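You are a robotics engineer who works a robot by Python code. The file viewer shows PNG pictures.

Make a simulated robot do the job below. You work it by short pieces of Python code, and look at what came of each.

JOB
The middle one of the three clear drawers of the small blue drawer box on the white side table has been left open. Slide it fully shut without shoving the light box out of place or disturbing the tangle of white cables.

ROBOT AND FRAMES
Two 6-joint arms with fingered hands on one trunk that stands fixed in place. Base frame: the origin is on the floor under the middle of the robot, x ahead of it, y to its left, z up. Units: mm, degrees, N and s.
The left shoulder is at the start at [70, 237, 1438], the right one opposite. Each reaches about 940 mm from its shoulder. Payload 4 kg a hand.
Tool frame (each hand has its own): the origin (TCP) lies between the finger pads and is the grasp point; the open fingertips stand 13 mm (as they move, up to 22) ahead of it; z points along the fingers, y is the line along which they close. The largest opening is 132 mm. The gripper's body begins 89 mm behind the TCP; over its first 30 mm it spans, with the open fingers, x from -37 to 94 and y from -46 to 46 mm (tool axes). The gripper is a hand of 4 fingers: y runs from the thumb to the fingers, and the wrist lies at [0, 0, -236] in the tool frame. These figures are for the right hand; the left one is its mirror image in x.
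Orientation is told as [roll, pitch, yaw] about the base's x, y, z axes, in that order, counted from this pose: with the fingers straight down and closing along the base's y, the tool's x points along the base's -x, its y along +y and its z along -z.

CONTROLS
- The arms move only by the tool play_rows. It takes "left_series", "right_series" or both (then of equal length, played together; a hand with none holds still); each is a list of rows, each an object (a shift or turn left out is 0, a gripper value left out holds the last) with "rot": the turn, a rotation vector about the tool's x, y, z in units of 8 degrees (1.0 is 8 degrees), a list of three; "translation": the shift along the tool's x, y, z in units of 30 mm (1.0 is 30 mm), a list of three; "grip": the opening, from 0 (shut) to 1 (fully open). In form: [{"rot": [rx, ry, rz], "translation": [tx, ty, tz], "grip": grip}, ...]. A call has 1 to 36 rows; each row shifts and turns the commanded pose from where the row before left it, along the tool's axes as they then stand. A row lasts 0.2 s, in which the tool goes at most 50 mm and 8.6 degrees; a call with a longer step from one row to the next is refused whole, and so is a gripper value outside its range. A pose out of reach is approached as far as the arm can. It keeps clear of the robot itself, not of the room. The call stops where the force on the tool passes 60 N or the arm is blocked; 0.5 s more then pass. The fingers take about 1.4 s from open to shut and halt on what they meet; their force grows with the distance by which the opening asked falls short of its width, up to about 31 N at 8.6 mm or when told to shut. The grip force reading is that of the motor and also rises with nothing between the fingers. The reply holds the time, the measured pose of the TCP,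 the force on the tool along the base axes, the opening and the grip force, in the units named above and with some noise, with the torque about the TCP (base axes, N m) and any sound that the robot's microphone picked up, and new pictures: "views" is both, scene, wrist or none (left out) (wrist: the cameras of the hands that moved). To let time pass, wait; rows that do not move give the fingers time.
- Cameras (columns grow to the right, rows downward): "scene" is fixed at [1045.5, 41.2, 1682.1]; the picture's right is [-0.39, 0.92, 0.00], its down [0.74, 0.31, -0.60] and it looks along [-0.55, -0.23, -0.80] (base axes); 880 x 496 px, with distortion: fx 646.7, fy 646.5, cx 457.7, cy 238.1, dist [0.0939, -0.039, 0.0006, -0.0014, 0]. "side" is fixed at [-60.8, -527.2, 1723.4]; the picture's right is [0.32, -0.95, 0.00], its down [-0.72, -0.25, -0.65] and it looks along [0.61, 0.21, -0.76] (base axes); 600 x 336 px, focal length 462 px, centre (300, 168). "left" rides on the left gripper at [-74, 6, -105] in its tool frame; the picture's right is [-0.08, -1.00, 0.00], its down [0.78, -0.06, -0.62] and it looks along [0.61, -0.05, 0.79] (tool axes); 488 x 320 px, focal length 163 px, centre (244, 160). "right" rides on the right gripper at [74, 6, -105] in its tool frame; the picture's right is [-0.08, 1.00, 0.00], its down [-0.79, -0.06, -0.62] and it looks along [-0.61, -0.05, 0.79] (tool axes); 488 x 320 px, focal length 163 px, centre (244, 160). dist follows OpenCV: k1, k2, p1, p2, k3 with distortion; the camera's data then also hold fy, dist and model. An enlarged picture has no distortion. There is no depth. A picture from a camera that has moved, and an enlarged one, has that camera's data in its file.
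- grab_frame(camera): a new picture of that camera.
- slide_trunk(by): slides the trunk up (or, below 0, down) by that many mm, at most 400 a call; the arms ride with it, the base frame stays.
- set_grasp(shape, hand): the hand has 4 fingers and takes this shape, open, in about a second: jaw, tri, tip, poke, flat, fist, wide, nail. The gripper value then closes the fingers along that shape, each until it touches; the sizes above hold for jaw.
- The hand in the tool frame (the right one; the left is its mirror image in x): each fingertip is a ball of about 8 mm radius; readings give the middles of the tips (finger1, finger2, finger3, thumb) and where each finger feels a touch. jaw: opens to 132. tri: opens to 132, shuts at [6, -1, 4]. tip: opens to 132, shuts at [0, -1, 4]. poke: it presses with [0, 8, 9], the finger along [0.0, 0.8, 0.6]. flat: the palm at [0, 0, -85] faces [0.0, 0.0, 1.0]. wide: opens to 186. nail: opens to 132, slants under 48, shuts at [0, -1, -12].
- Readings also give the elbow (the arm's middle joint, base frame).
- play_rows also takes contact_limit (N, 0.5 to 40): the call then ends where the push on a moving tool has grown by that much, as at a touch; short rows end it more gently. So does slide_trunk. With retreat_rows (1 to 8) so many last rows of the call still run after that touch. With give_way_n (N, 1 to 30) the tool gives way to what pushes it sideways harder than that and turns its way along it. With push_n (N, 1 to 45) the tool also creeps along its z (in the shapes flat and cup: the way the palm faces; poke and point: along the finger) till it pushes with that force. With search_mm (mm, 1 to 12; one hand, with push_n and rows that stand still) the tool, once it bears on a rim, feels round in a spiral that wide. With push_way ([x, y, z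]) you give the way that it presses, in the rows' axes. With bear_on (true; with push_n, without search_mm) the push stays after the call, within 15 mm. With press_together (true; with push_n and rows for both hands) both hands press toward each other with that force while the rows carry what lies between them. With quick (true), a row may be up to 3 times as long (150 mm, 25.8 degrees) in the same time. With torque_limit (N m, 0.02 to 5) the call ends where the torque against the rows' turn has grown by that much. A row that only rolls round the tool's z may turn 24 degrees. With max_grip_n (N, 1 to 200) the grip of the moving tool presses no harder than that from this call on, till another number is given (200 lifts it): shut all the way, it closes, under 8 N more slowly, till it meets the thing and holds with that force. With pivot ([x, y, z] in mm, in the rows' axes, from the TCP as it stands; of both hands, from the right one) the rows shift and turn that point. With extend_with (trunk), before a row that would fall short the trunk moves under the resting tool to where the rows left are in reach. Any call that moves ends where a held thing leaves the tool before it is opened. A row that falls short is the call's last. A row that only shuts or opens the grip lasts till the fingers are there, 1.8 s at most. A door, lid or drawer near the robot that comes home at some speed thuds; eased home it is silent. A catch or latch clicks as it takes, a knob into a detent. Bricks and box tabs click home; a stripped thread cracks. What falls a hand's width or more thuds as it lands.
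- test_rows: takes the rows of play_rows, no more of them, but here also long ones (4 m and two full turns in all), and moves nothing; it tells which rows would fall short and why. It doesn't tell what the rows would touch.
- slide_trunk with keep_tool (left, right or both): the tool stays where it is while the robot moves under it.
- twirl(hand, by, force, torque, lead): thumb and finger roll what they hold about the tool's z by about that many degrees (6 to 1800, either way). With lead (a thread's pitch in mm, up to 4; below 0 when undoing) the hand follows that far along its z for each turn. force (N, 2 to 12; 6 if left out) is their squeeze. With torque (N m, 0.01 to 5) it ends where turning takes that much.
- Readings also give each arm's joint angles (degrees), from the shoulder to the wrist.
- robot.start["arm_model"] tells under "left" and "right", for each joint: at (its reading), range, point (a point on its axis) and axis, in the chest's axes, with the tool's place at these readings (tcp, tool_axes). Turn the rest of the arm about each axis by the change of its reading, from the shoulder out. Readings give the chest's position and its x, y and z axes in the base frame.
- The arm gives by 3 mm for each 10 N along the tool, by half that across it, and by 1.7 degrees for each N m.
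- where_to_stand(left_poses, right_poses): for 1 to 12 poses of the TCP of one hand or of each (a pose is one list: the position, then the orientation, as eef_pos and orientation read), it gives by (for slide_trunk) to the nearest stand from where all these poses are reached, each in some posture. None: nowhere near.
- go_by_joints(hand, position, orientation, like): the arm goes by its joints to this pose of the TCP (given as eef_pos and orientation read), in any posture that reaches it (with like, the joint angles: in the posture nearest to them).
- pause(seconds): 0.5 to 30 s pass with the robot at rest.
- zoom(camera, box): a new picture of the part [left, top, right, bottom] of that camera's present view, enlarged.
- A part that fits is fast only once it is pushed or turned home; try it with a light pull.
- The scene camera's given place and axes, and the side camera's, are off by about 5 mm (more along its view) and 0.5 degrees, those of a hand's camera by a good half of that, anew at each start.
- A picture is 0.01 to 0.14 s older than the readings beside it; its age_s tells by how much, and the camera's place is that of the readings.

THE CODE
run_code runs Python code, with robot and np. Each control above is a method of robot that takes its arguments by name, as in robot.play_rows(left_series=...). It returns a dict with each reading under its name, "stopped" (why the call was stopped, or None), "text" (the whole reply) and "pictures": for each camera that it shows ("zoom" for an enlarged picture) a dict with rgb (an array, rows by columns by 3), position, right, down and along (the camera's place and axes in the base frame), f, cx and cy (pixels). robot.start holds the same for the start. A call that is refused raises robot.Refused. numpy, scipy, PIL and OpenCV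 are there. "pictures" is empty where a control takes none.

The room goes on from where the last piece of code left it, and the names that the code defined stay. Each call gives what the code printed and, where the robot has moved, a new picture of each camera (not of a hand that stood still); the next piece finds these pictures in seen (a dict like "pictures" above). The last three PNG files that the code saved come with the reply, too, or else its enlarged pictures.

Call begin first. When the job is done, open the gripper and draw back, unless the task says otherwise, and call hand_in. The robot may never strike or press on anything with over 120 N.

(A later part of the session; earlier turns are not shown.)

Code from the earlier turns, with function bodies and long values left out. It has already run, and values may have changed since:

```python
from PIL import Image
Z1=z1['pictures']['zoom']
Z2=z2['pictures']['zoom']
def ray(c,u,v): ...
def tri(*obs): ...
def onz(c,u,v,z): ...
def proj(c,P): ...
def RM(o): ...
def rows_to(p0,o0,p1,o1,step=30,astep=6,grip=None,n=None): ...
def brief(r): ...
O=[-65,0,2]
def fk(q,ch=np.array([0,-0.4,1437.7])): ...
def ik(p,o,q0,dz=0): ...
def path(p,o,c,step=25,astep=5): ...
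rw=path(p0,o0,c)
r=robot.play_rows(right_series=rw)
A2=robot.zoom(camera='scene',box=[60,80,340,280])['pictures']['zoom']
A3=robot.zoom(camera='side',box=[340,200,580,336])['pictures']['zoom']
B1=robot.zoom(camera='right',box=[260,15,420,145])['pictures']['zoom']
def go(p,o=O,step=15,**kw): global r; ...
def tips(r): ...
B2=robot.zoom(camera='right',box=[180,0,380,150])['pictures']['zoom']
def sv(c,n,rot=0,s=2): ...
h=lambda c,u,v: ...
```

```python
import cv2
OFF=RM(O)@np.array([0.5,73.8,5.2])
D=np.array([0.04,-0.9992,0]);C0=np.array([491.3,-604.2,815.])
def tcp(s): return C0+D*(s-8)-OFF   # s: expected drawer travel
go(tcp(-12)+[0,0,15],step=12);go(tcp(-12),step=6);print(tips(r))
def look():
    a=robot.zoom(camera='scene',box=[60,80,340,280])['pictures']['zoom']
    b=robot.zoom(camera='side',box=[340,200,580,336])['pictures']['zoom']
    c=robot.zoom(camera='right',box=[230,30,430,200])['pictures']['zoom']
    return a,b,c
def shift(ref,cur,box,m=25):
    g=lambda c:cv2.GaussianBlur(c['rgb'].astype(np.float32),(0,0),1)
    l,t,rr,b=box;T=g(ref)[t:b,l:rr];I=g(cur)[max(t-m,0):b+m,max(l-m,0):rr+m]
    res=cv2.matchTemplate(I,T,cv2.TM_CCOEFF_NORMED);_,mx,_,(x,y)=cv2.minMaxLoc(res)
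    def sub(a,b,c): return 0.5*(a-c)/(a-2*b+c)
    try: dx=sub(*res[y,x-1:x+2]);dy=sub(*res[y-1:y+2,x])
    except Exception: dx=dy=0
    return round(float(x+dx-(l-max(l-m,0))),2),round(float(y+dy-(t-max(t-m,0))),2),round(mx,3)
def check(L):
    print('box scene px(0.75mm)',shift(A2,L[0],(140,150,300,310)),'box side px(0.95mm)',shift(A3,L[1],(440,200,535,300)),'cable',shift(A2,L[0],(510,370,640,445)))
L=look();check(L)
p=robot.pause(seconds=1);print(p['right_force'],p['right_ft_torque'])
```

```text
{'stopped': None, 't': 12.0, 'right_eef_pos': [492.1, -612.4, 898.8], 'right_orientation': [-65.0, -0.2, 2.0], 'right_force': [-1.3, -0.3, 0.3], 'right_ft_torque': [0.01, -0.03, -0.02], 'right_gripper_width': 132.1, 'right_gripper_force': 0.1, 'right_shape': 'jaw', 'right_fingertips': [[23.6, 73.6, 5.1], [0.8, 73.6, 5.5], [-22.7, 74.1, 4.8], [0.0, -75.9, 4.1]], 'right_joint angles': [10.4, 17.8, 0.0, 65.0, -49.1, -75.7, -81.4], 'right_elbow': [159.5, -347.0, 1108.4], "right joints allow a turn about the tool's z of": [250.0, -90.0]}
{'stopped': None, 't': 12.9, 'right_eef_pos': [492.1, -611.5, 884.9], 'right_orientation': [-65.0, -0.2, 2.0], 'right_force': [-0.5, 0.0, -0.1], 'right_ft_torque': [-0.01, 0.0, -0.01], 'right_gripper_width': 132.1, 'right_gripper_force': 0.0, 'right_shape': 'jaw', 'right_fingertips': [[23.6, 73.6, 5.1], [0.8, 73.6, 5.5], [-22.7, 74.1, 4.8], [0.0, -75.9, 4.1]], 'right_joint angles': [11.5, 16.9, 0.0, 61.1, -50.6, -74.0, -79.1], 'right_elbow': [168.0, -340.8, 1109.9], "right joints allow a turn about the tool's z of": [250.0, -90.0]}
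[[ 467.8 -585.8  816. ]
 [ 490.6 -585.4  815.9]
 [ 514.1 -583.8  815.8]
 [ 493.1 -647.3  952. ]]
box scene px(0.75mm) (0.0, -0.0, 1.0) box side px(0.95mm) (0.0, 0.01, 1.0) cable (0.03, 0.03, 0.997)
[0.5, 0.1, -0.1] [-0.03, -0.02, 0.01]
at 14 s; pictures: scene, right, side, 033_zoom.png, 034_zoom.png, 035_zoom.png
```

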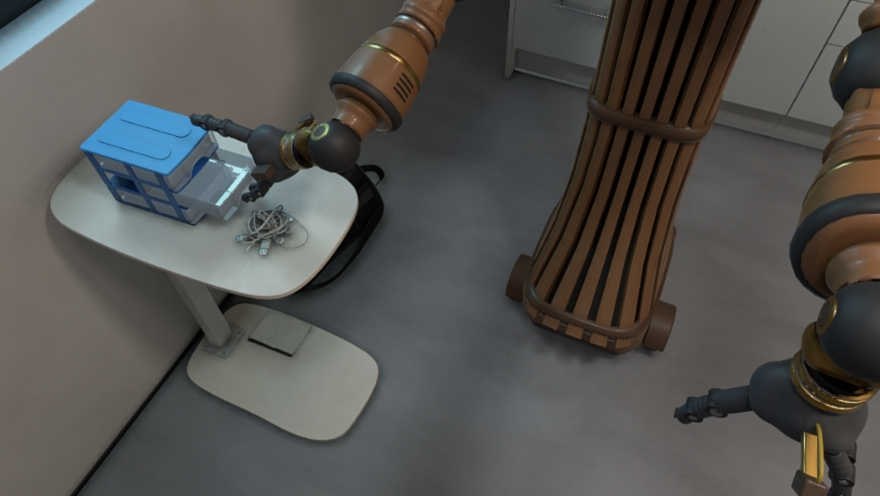

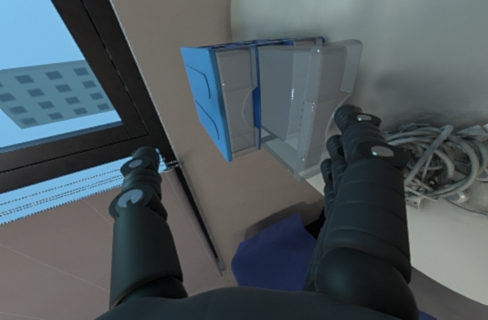

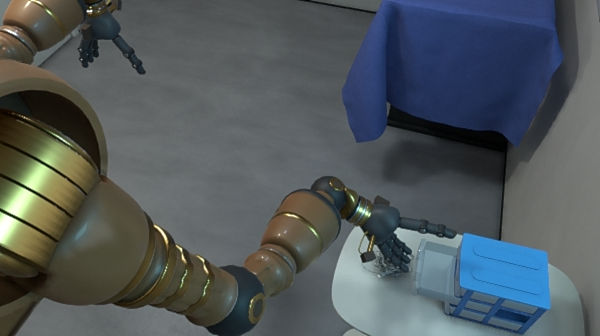

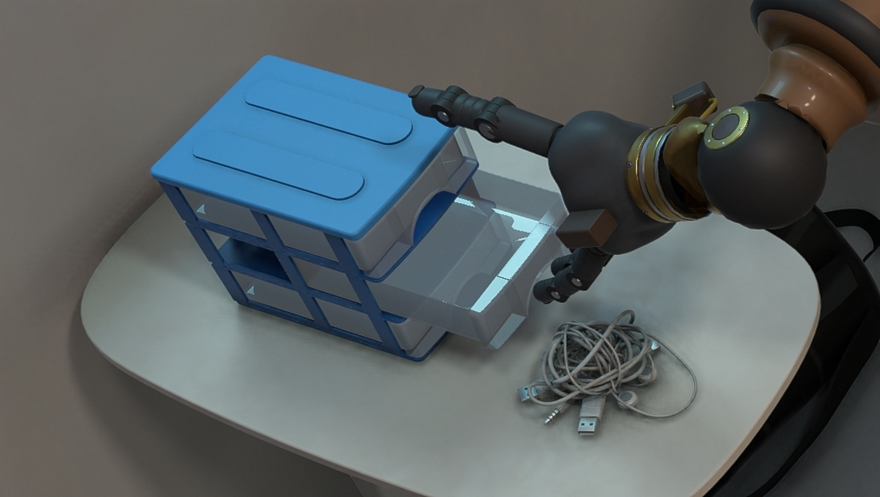

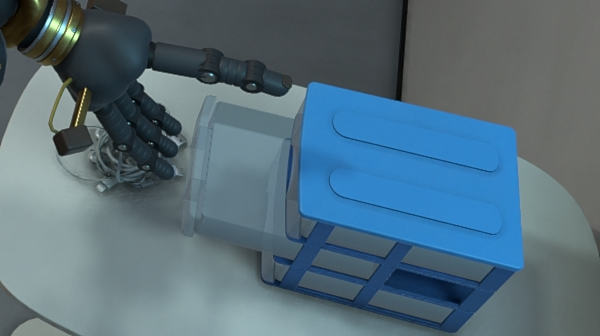

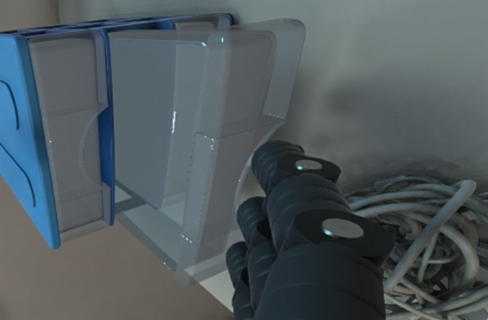

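```python
def push(s,step=2.5,lim=3):
    global r
    rows=rows_to(r['right_eef_pos'],r['right_orientation'],tcp(s),O,step=step)
    r=robot.play_rows(right_series=rows,contact_limit=lim)
    print('\n'.join(l for l in r['text'].split('\n') if not l.startswith(('left','chest','trunk'))))
    p=robot.pause(seconds=1);print('mean F',p['right_force'],p['right_ft_torque'],'s=',round(float((np.array(p['right_eef_pos'])-tcp(0))@D),1))
    print(tips(p))
push(5);L=look();check(L)
```

```text
t: 15.8
right_eef_pos: [492.5, -625.4, 884.0]
right_orientation: [-65.1, 0.2, 2.1]
right_force: [0.3, 0.3, -0.6]
right_ft_torque: [0.01, -0.02, 0.02]
right_gripper_width: 132.1
right_gripper_force: 0.2
right_shape: jaw
right_fingertips: [[23.6, 73.6, 5.1], [0.8, 73.6, 5.5], [-22.7, 74.1, 4.8], [0.0, -75.9, 4.1]]
right_joint angles: [12.4, 18.2, 0.0, 59.0, -49.9, -72.8, -79.1]
right_elbow: [174.7, -349.0, 1111.5]
right joints allow a turn about the tool's z of: [250.0, -90.0]
mean F [-0.1, 0.7, 0.0] [0.0, 0.0, 0.0] s= 2.5
[[ 467.8 -599.6  814.9]
 [ 490.6 -599.2  814.6]
 [ 514.1 -597.5  814.4]
 [ 494.1 -660.7  950.8]]
box scene px(0.75mm) (-0.0, 0.0, 1.0) box side px(0.95mm) (-0.0, 0.01, 1.0) cable (0.06, 0.05, 0.995)
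at 17 s; pictures: scene, right, side, 040_zoom.png, 041_zoom.png, 042_zoom.png
```

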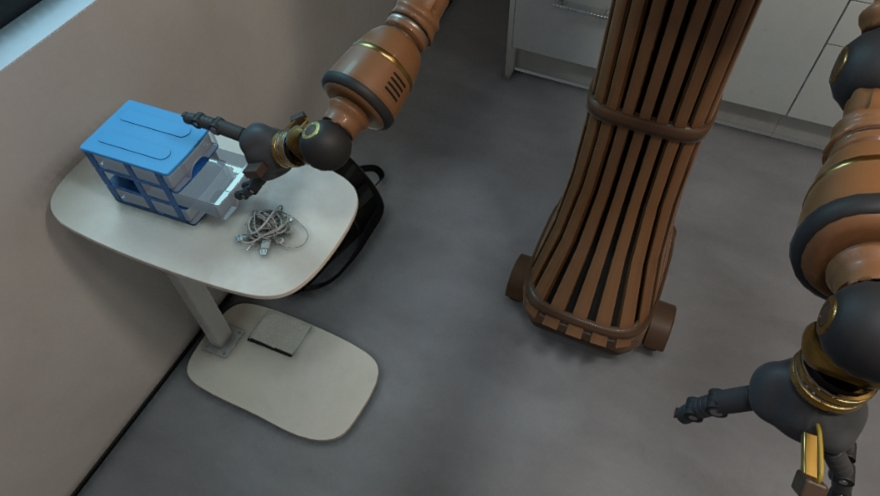

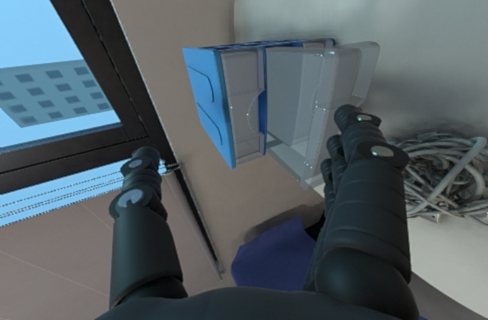

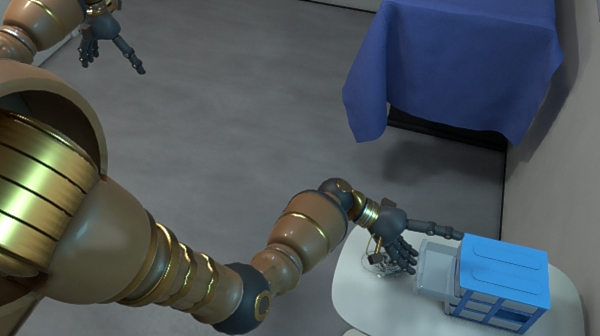

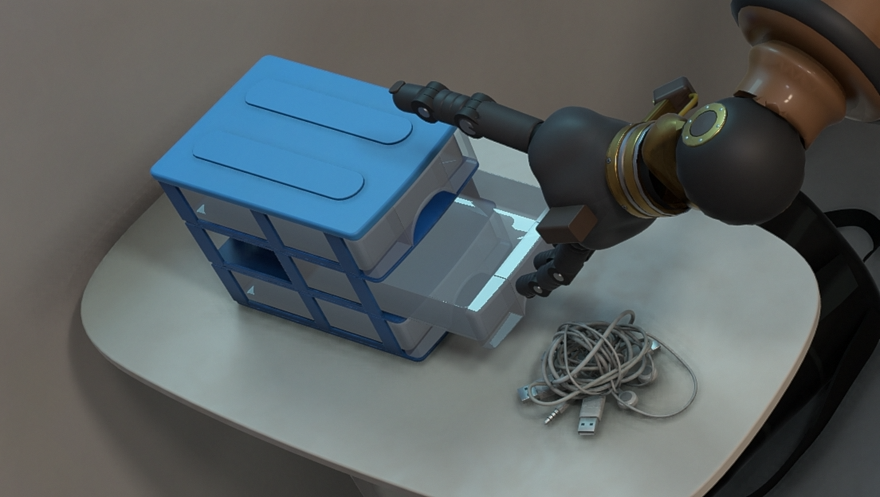

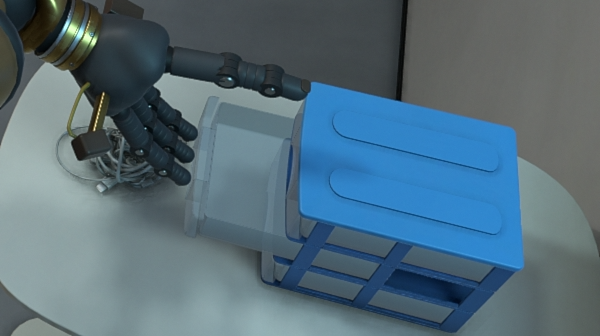

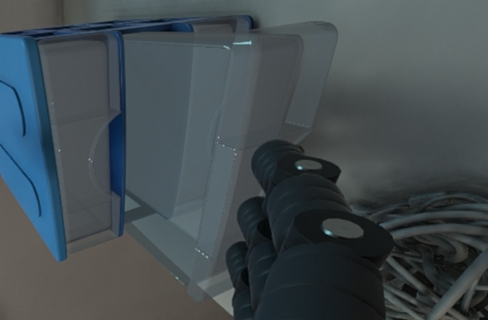

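```python
def step(ds,n=None,lim=3,dz=0):
    global r
    n=n or int(np.ceil(abs(ds)/2.5))
    v=RM(O).T@(D*ds+[0,0,dz])/n/30
    r=robot.play_rows(right_series=[{'translation':list(map(float,v))}]*n,contact_limit=lim)
    p=robot.pause(seconds=1)
    extra=[l for l in (r['text']+'\n'+p['text']).split('\n') if any(w in l.lower() for w in('touch','sound','click','thud','stop','heard'))]
    a=robot.zoom(camera='scene',box=[60,80,340,280])['pictures']['zoom']
    sh=shift(A2,a,(140,170,260,310))
    print('s=',round(float((np.array(p['right_eef_pos'])-tcp(0))@D),1),'F',p['right_force'],'tip',tips(p)[1],'box',sh,r['stopped'],extra)
    return np.hypot(*sh[:2])>1.0 or r['stopped']
for ds in (8,12,15,15,12):
    if step(ds): break
L=look();check(L)
```

```text
s= 11.9 F [0.6, 0.0, 0.2] tip [ 489.9 -608.7  816.4] box (-0.0, 0.0, 1.0) None []
s= 24.9 F [-0.1, -0.3, 1.0] tip [ 490.9 -621.6  815.3] box (-0.0, 0.0, 1.0) None []
s= 38.0 F [0.5, 0.6, -0.2] tip [ 492.5 -634.7  814. ] box (-0.13, 0.05, 0.995) None []
s= 54.8 F [0.9, -0.1, 0.4] tip [ 492.9 -651.5  815.2] box (-0.18, 0.06, 0.977) None []
s= 64.4 F [-0.6, 0.2, 1.0] tip [ 492.1 -661.1  813.9] box (-0.12, 0.07, 0.968) None []
box scene px(0.75mm) (-0.08, 0.05, 0.963) box side px(0.95mm) (0.35, 0.12, 0.962) cable (0.06, 0.1, 0.978)
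at 29 s; pictures: scene, right, side, 059_zoom.png, 060_zoom.png, 061_zoom.png
```

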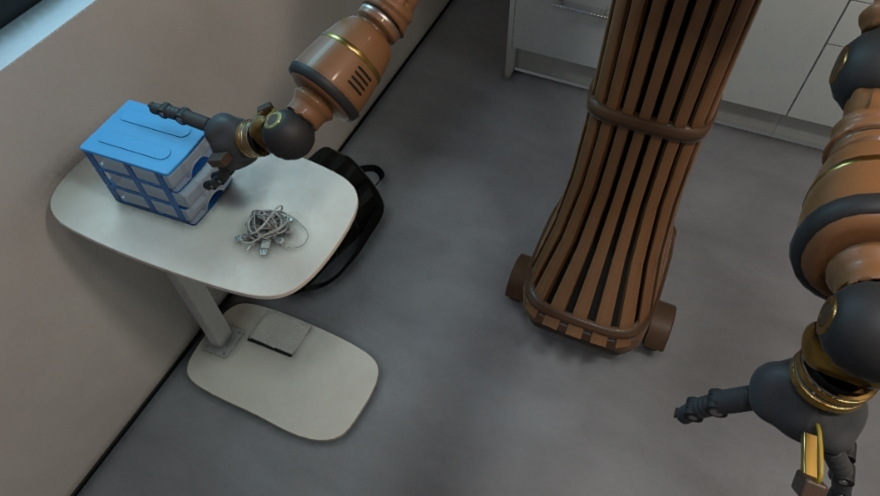

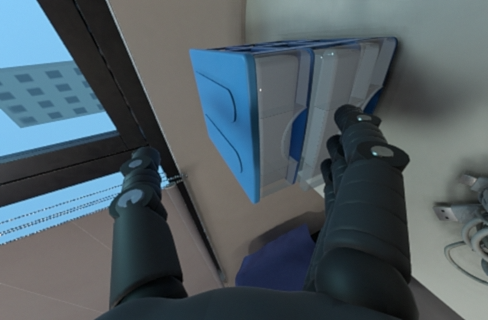

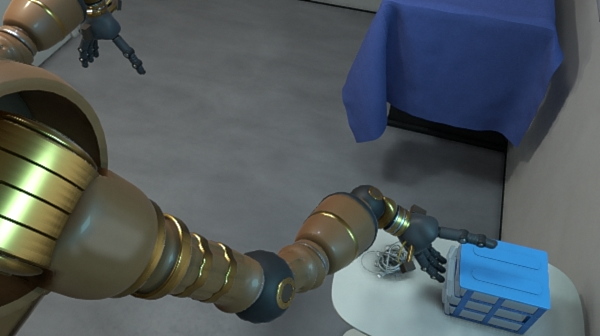

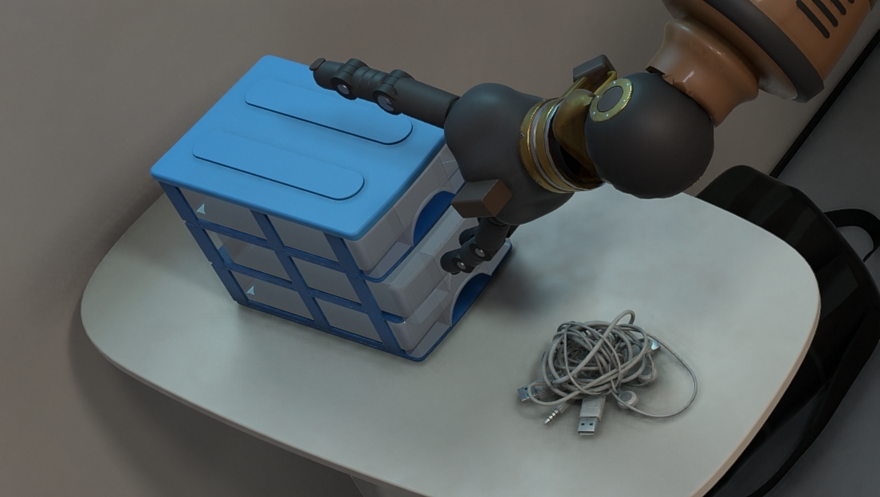

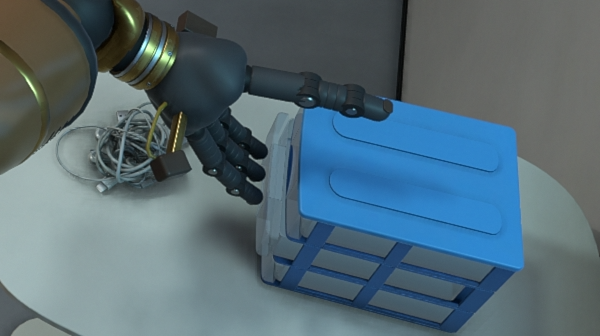

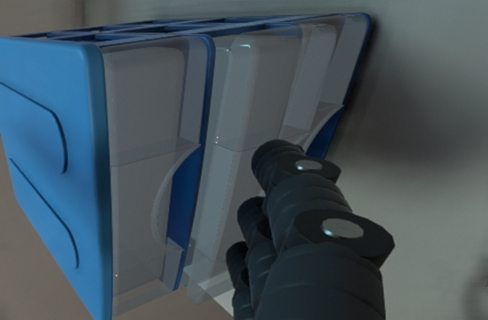

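```python
def step(ds,n=None,lim=3,dz=0):
    global r
    n=n or int(np.ceil(abs(ds)/1.5))
    v=RM(O).T@(D*ds+[0,0,dz])/n/30
    r=robot.play_rows(right_series=[{'translation':list(map(float,v))}]*n,contact_limit=lim)
    p=robot.pause(seconds=1.5)
    extra=[l for l in (r['text']+'\n'+p['text']).split('\n') if any(w in l.lower() for w in('touch','sound','click','thud','stop','heard'))]
    a=robot.zoom(camera='scene',box=[60,80,340,280])['pictures']['zoom']
    sh=shift(A2,a,(140,125,250,195))
    print('s=',round(float((np.array(p['right_eef_pos'])-tcp(0))@D),1),'F',p['right_force'],'tip',tips(p)[1],'box',sh,r['stopped'],extra)
    return np.hypot(*sh[:2])>0.7 or r['stopped']
for ds in (6,4,3):
    if step(ds): break
E1=robot.zoom(camera='scene',box=[150,150,240,230])['pictures']['zoom']
E2=robot.zoom(camera='side',box=[420,260,500,320])['pictures']['zoom']
E3=robot.zoom(camera='right',box=[260,25,420,145])['pictures']['zoom']
```

```text
s= 73.0 F [0.7, 0.3, -0.5] tip [ 492.1 -669.5  815.4] box (-0.07, -0.0, 1.0) None []
s= 76.6 F [0.0, -0.2, -0.3] tip [ 493.  -673.1  815.1] box (-0.07, -0.01, 1.0) None []
s= 79.3 F [-0.1, -0.7, 0.1] tip [ 493.9 -675.8  813.9] box (-0.09, -0.01, 1.0) None []
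at 37 s; pictures: scene, right, side, 072_zoom.png, 073_zoom.png, 074_zoom.png
```

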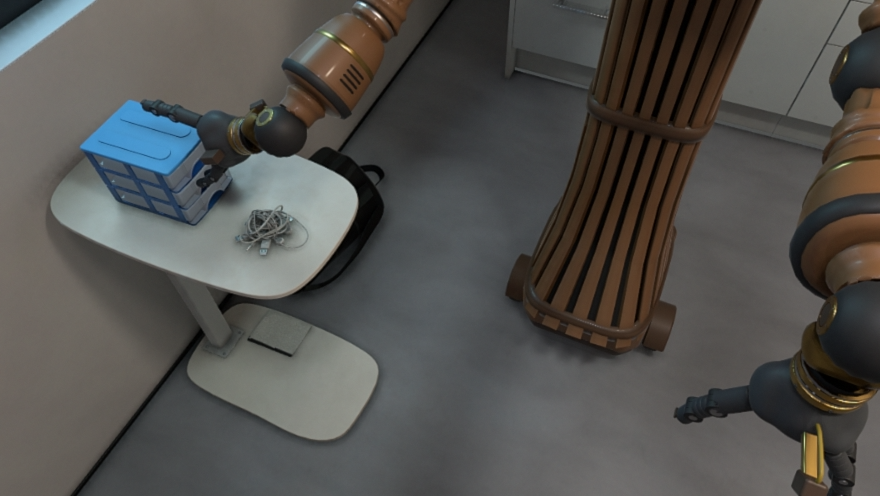

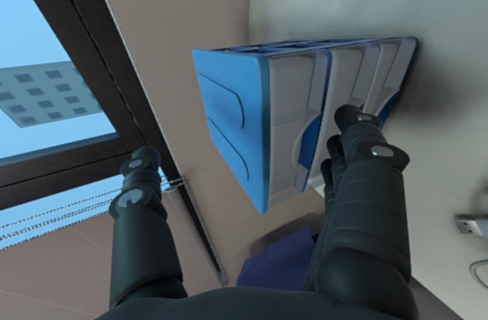

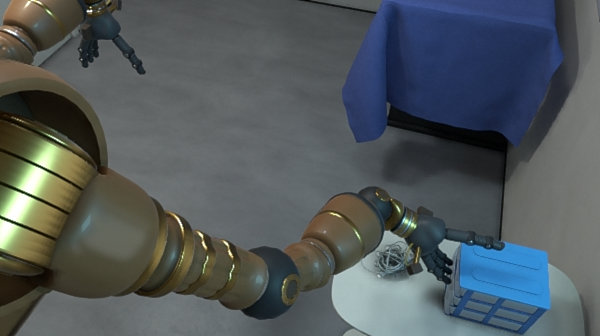

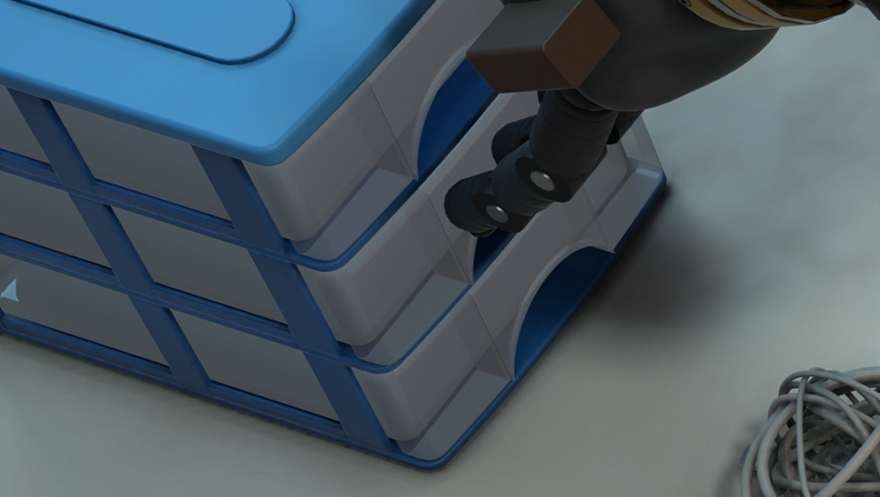

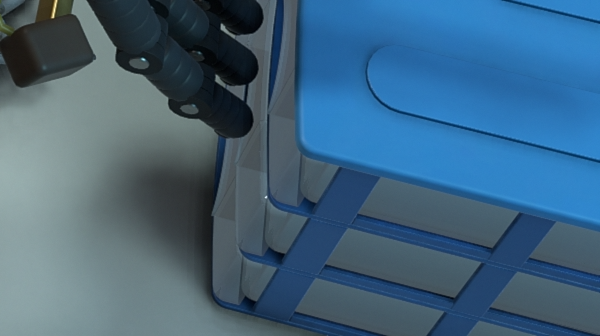

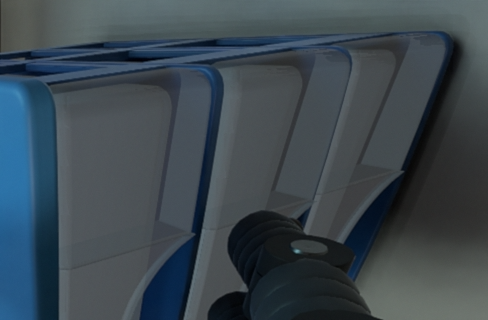

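```python
for i in range(4):
    bad=step(1.2,n=2)
    F1=robot.zoom(camera='scene',box=[150,150,240,230])['pictures']['zoom']
    print('  drawer',shift(E1,F1,(325,290,400,358),m=20),'frame',shift(E1,F1,(150,130,300,200),m=20))
    if bad: break
F2=robot.zoom(camera='side',box=[420,260,500,320])['pictures']['zoom']
F3=robot.zoom(camera='right',box=[260,25,420,145])['pictures']['zoom']
```

```text
s= 79.6 F [0.0, -0.9, 0.0] tip [ 492.2 -676.1  814.5] box (-0.08, -0.02, 1.0) None []
  drawer (-1.32, -0.74, 0.994) frame (0.01, -0.02, 1.0)
s= 80.0 F [-0.3, -0.2, -0.5] tip [ 492.8 -676.5  813.7] box (-0.1, -0.02, 1.0) None []
  drawer (-3.1, -1.79, 0.978) frame (-0.02, -0.0, 1.0)
s= 82.1 F [-0.2, 0.7, 0.5] tip [ 492.6 -678.5  815.1] box (-0.88, -0.42, 0.998) None ['right_touch: [-, [-0.5, 70.5, 11.3], -, -]']
  drawer (-6.37, -3.57, 0.962) frame (-2.37, -0.99, 0.999)
at 43 s; pictures: scene, right, side, 087_zoom.png, 088_zoom.png, 089_zoom.png
```

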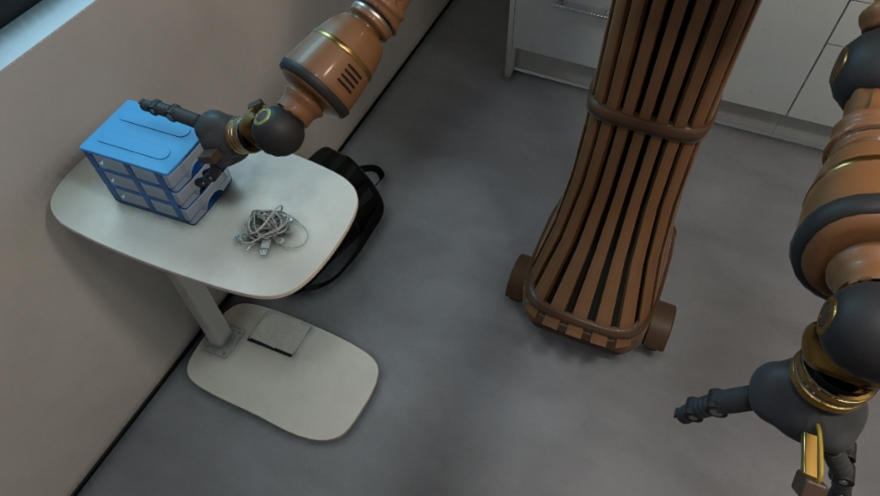

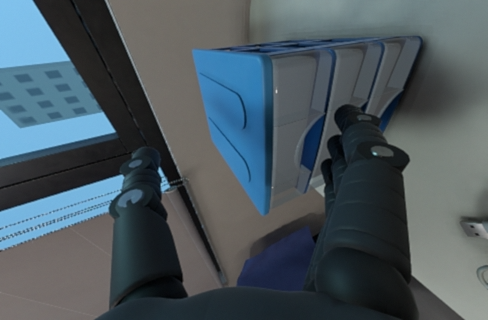

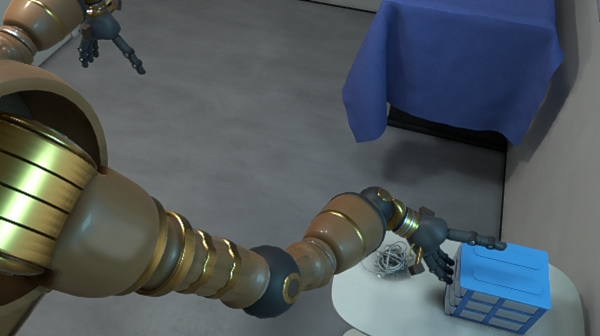

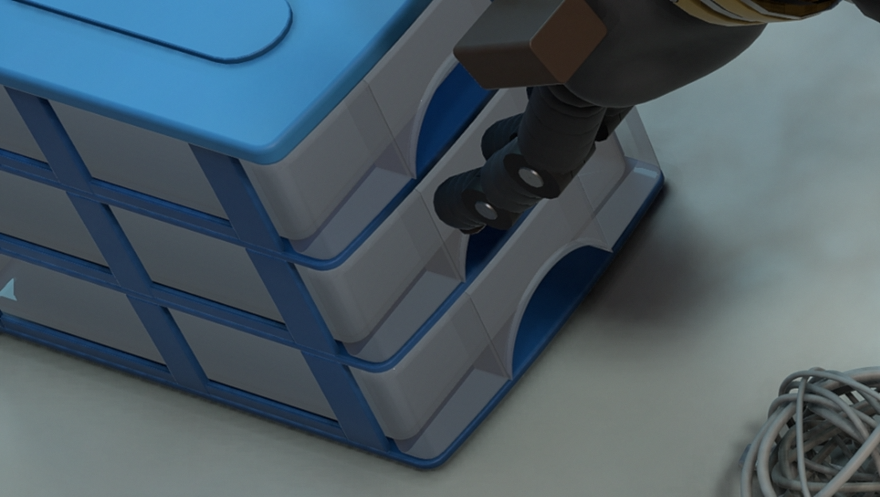

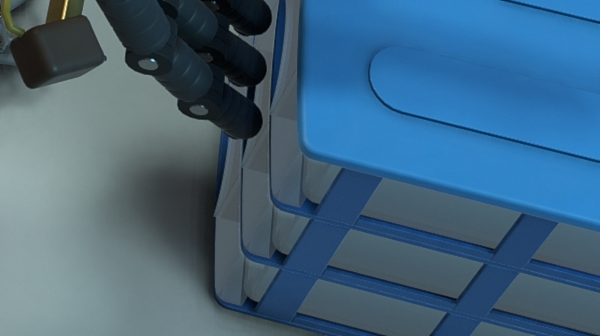

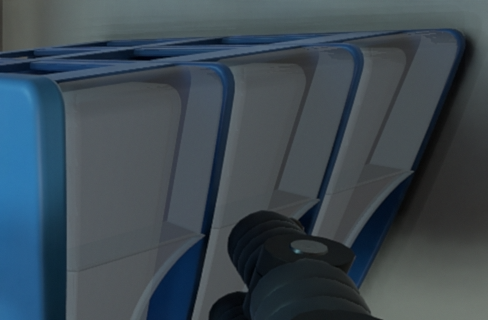

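```python
P=np.array(r['right_eef_pos'])
go(P-D*35+[0,0,3],step=7)
G3=robot.zoom(camera='right',box=[210,25,410,185])['pictures']['zoom']
go([488,-520,1000],step=18)
G0=robot.zoom(camera='scene',box=[60,80,340,280])['pictures']['zoom']
G1=robot.zoom(camera='scene',box=[150,130,250,230])['pictures']['zoom']
G2=robot.zoom(camera='side',box=[420,230,520,325])['pictures']['zoom']
print('box',shift(A2,G0,(140,125,250,195)),shift(A2,G0,(380,70,470,140)),'cable',shift(A2,G0,(510,305,705,445)))
sv(G0,'g0.png',s=1);sv(G1,'g1.png',s=1);sv(G2,'g2.png',s=2)
```

```text
{'stopped': None, 't': 44.7, 'right_eef_pos': [495.0, -672.6, 885.8], 'right_orientation': [-65.1, 0.3, 1.9], 'right_force': [-0.1, -0.4, -0.2], 'right_ft_torque': [0.0, -0.02, 0.02], 'right_gripper_width': 132.1, 'right_gripper_force': 0.1, 'right_shape': 'jaw', 'right_fingertips': [[23.6, 73.6, 5.1], [0.8, 73.6, 5.5], [-22.7, 74.1, 4.8], [0.0, -75.9, 4.1]], 'right_joint angles': [15.0, 22.0, 0.0, 53.3, -47.4, -68.4, -78.5], 'right_elbow': [186.3, -371.5, 1127.0], "right joints allow a turn about the tool's z of": [250.0, -90.0]}
{'stopped': None, 't': 47.2, 'right_eef_pos': [483.4, -516.7, 1002.4], 'right_orientation': [-64.8, -0.2, 2.0], 'right_force': [0.3, -0.4, -0.9], 'right_ft_torque': [0.02, 0.0, 0.05], 'right_gripper_width': 132.1, 'right_gripper_force': 0.0, 'right_shape': 'jaw', 'right_fingertips': [[23.6, 73.6, 5.1], [0.8, 73.6, 5.5], [-22.7, 74.1, 4.8], [0.0, -75.9, 4.1]], 'right_joint angles': [5.1, 10.2, 0.0, 92.2, -54.5, -91.5, -97.1], 'right_elbow': [131.8, -300.6, 1090.4], "right joints allow a turn about the tool's z of": [270.0, -70.0]}
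box (-0.87, -0.42, 0.998) (-1.03, -0.4, 0.996) cable (0.03, 0.01, 0.983)
at 47 s; pictures: scene, right, side, g0.png, g1.png, g2.png
```

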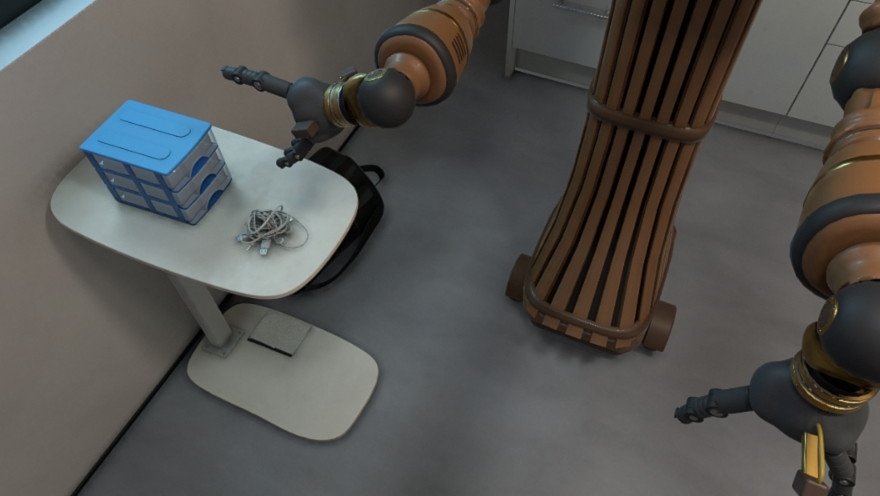

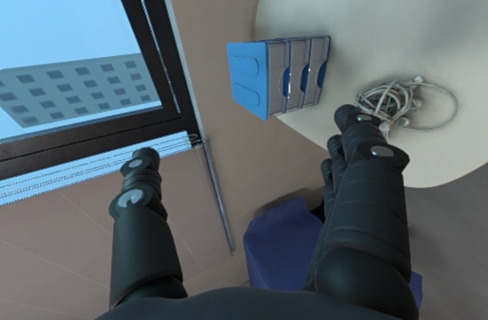

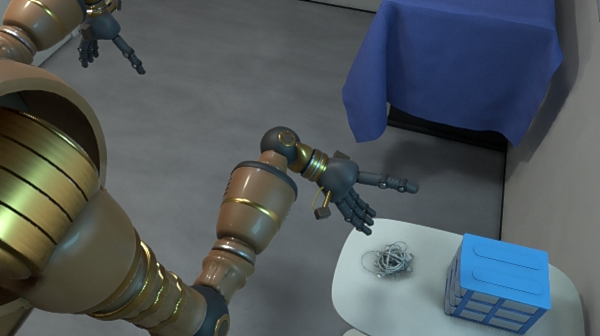

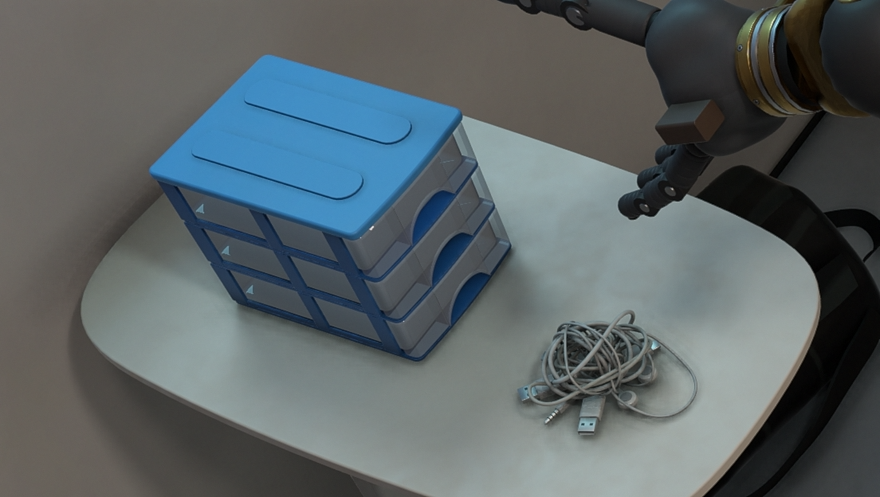

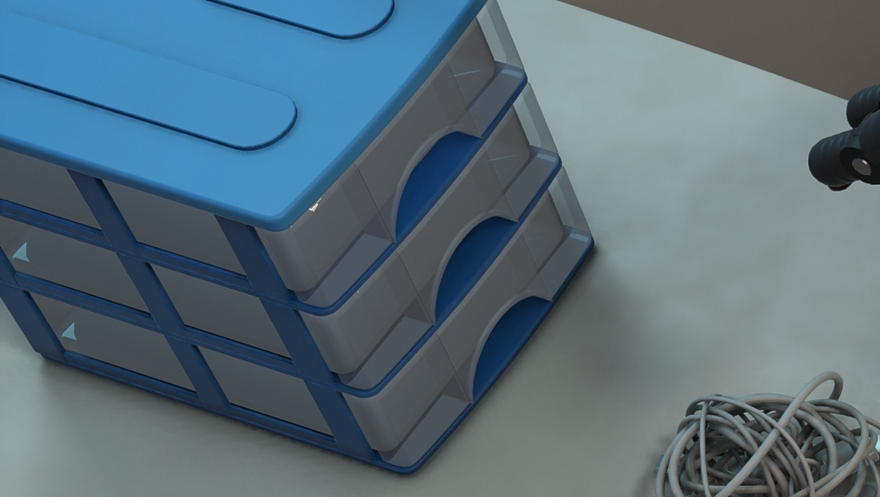

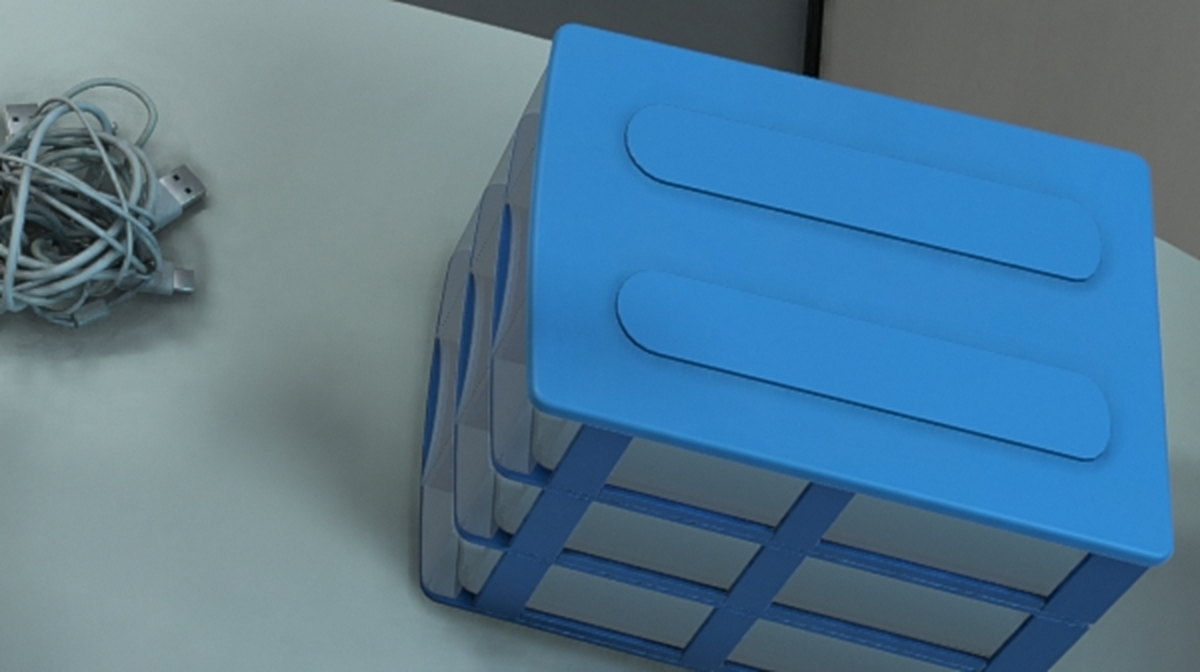

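Request:
hand_in()

```text
Handed in.
```

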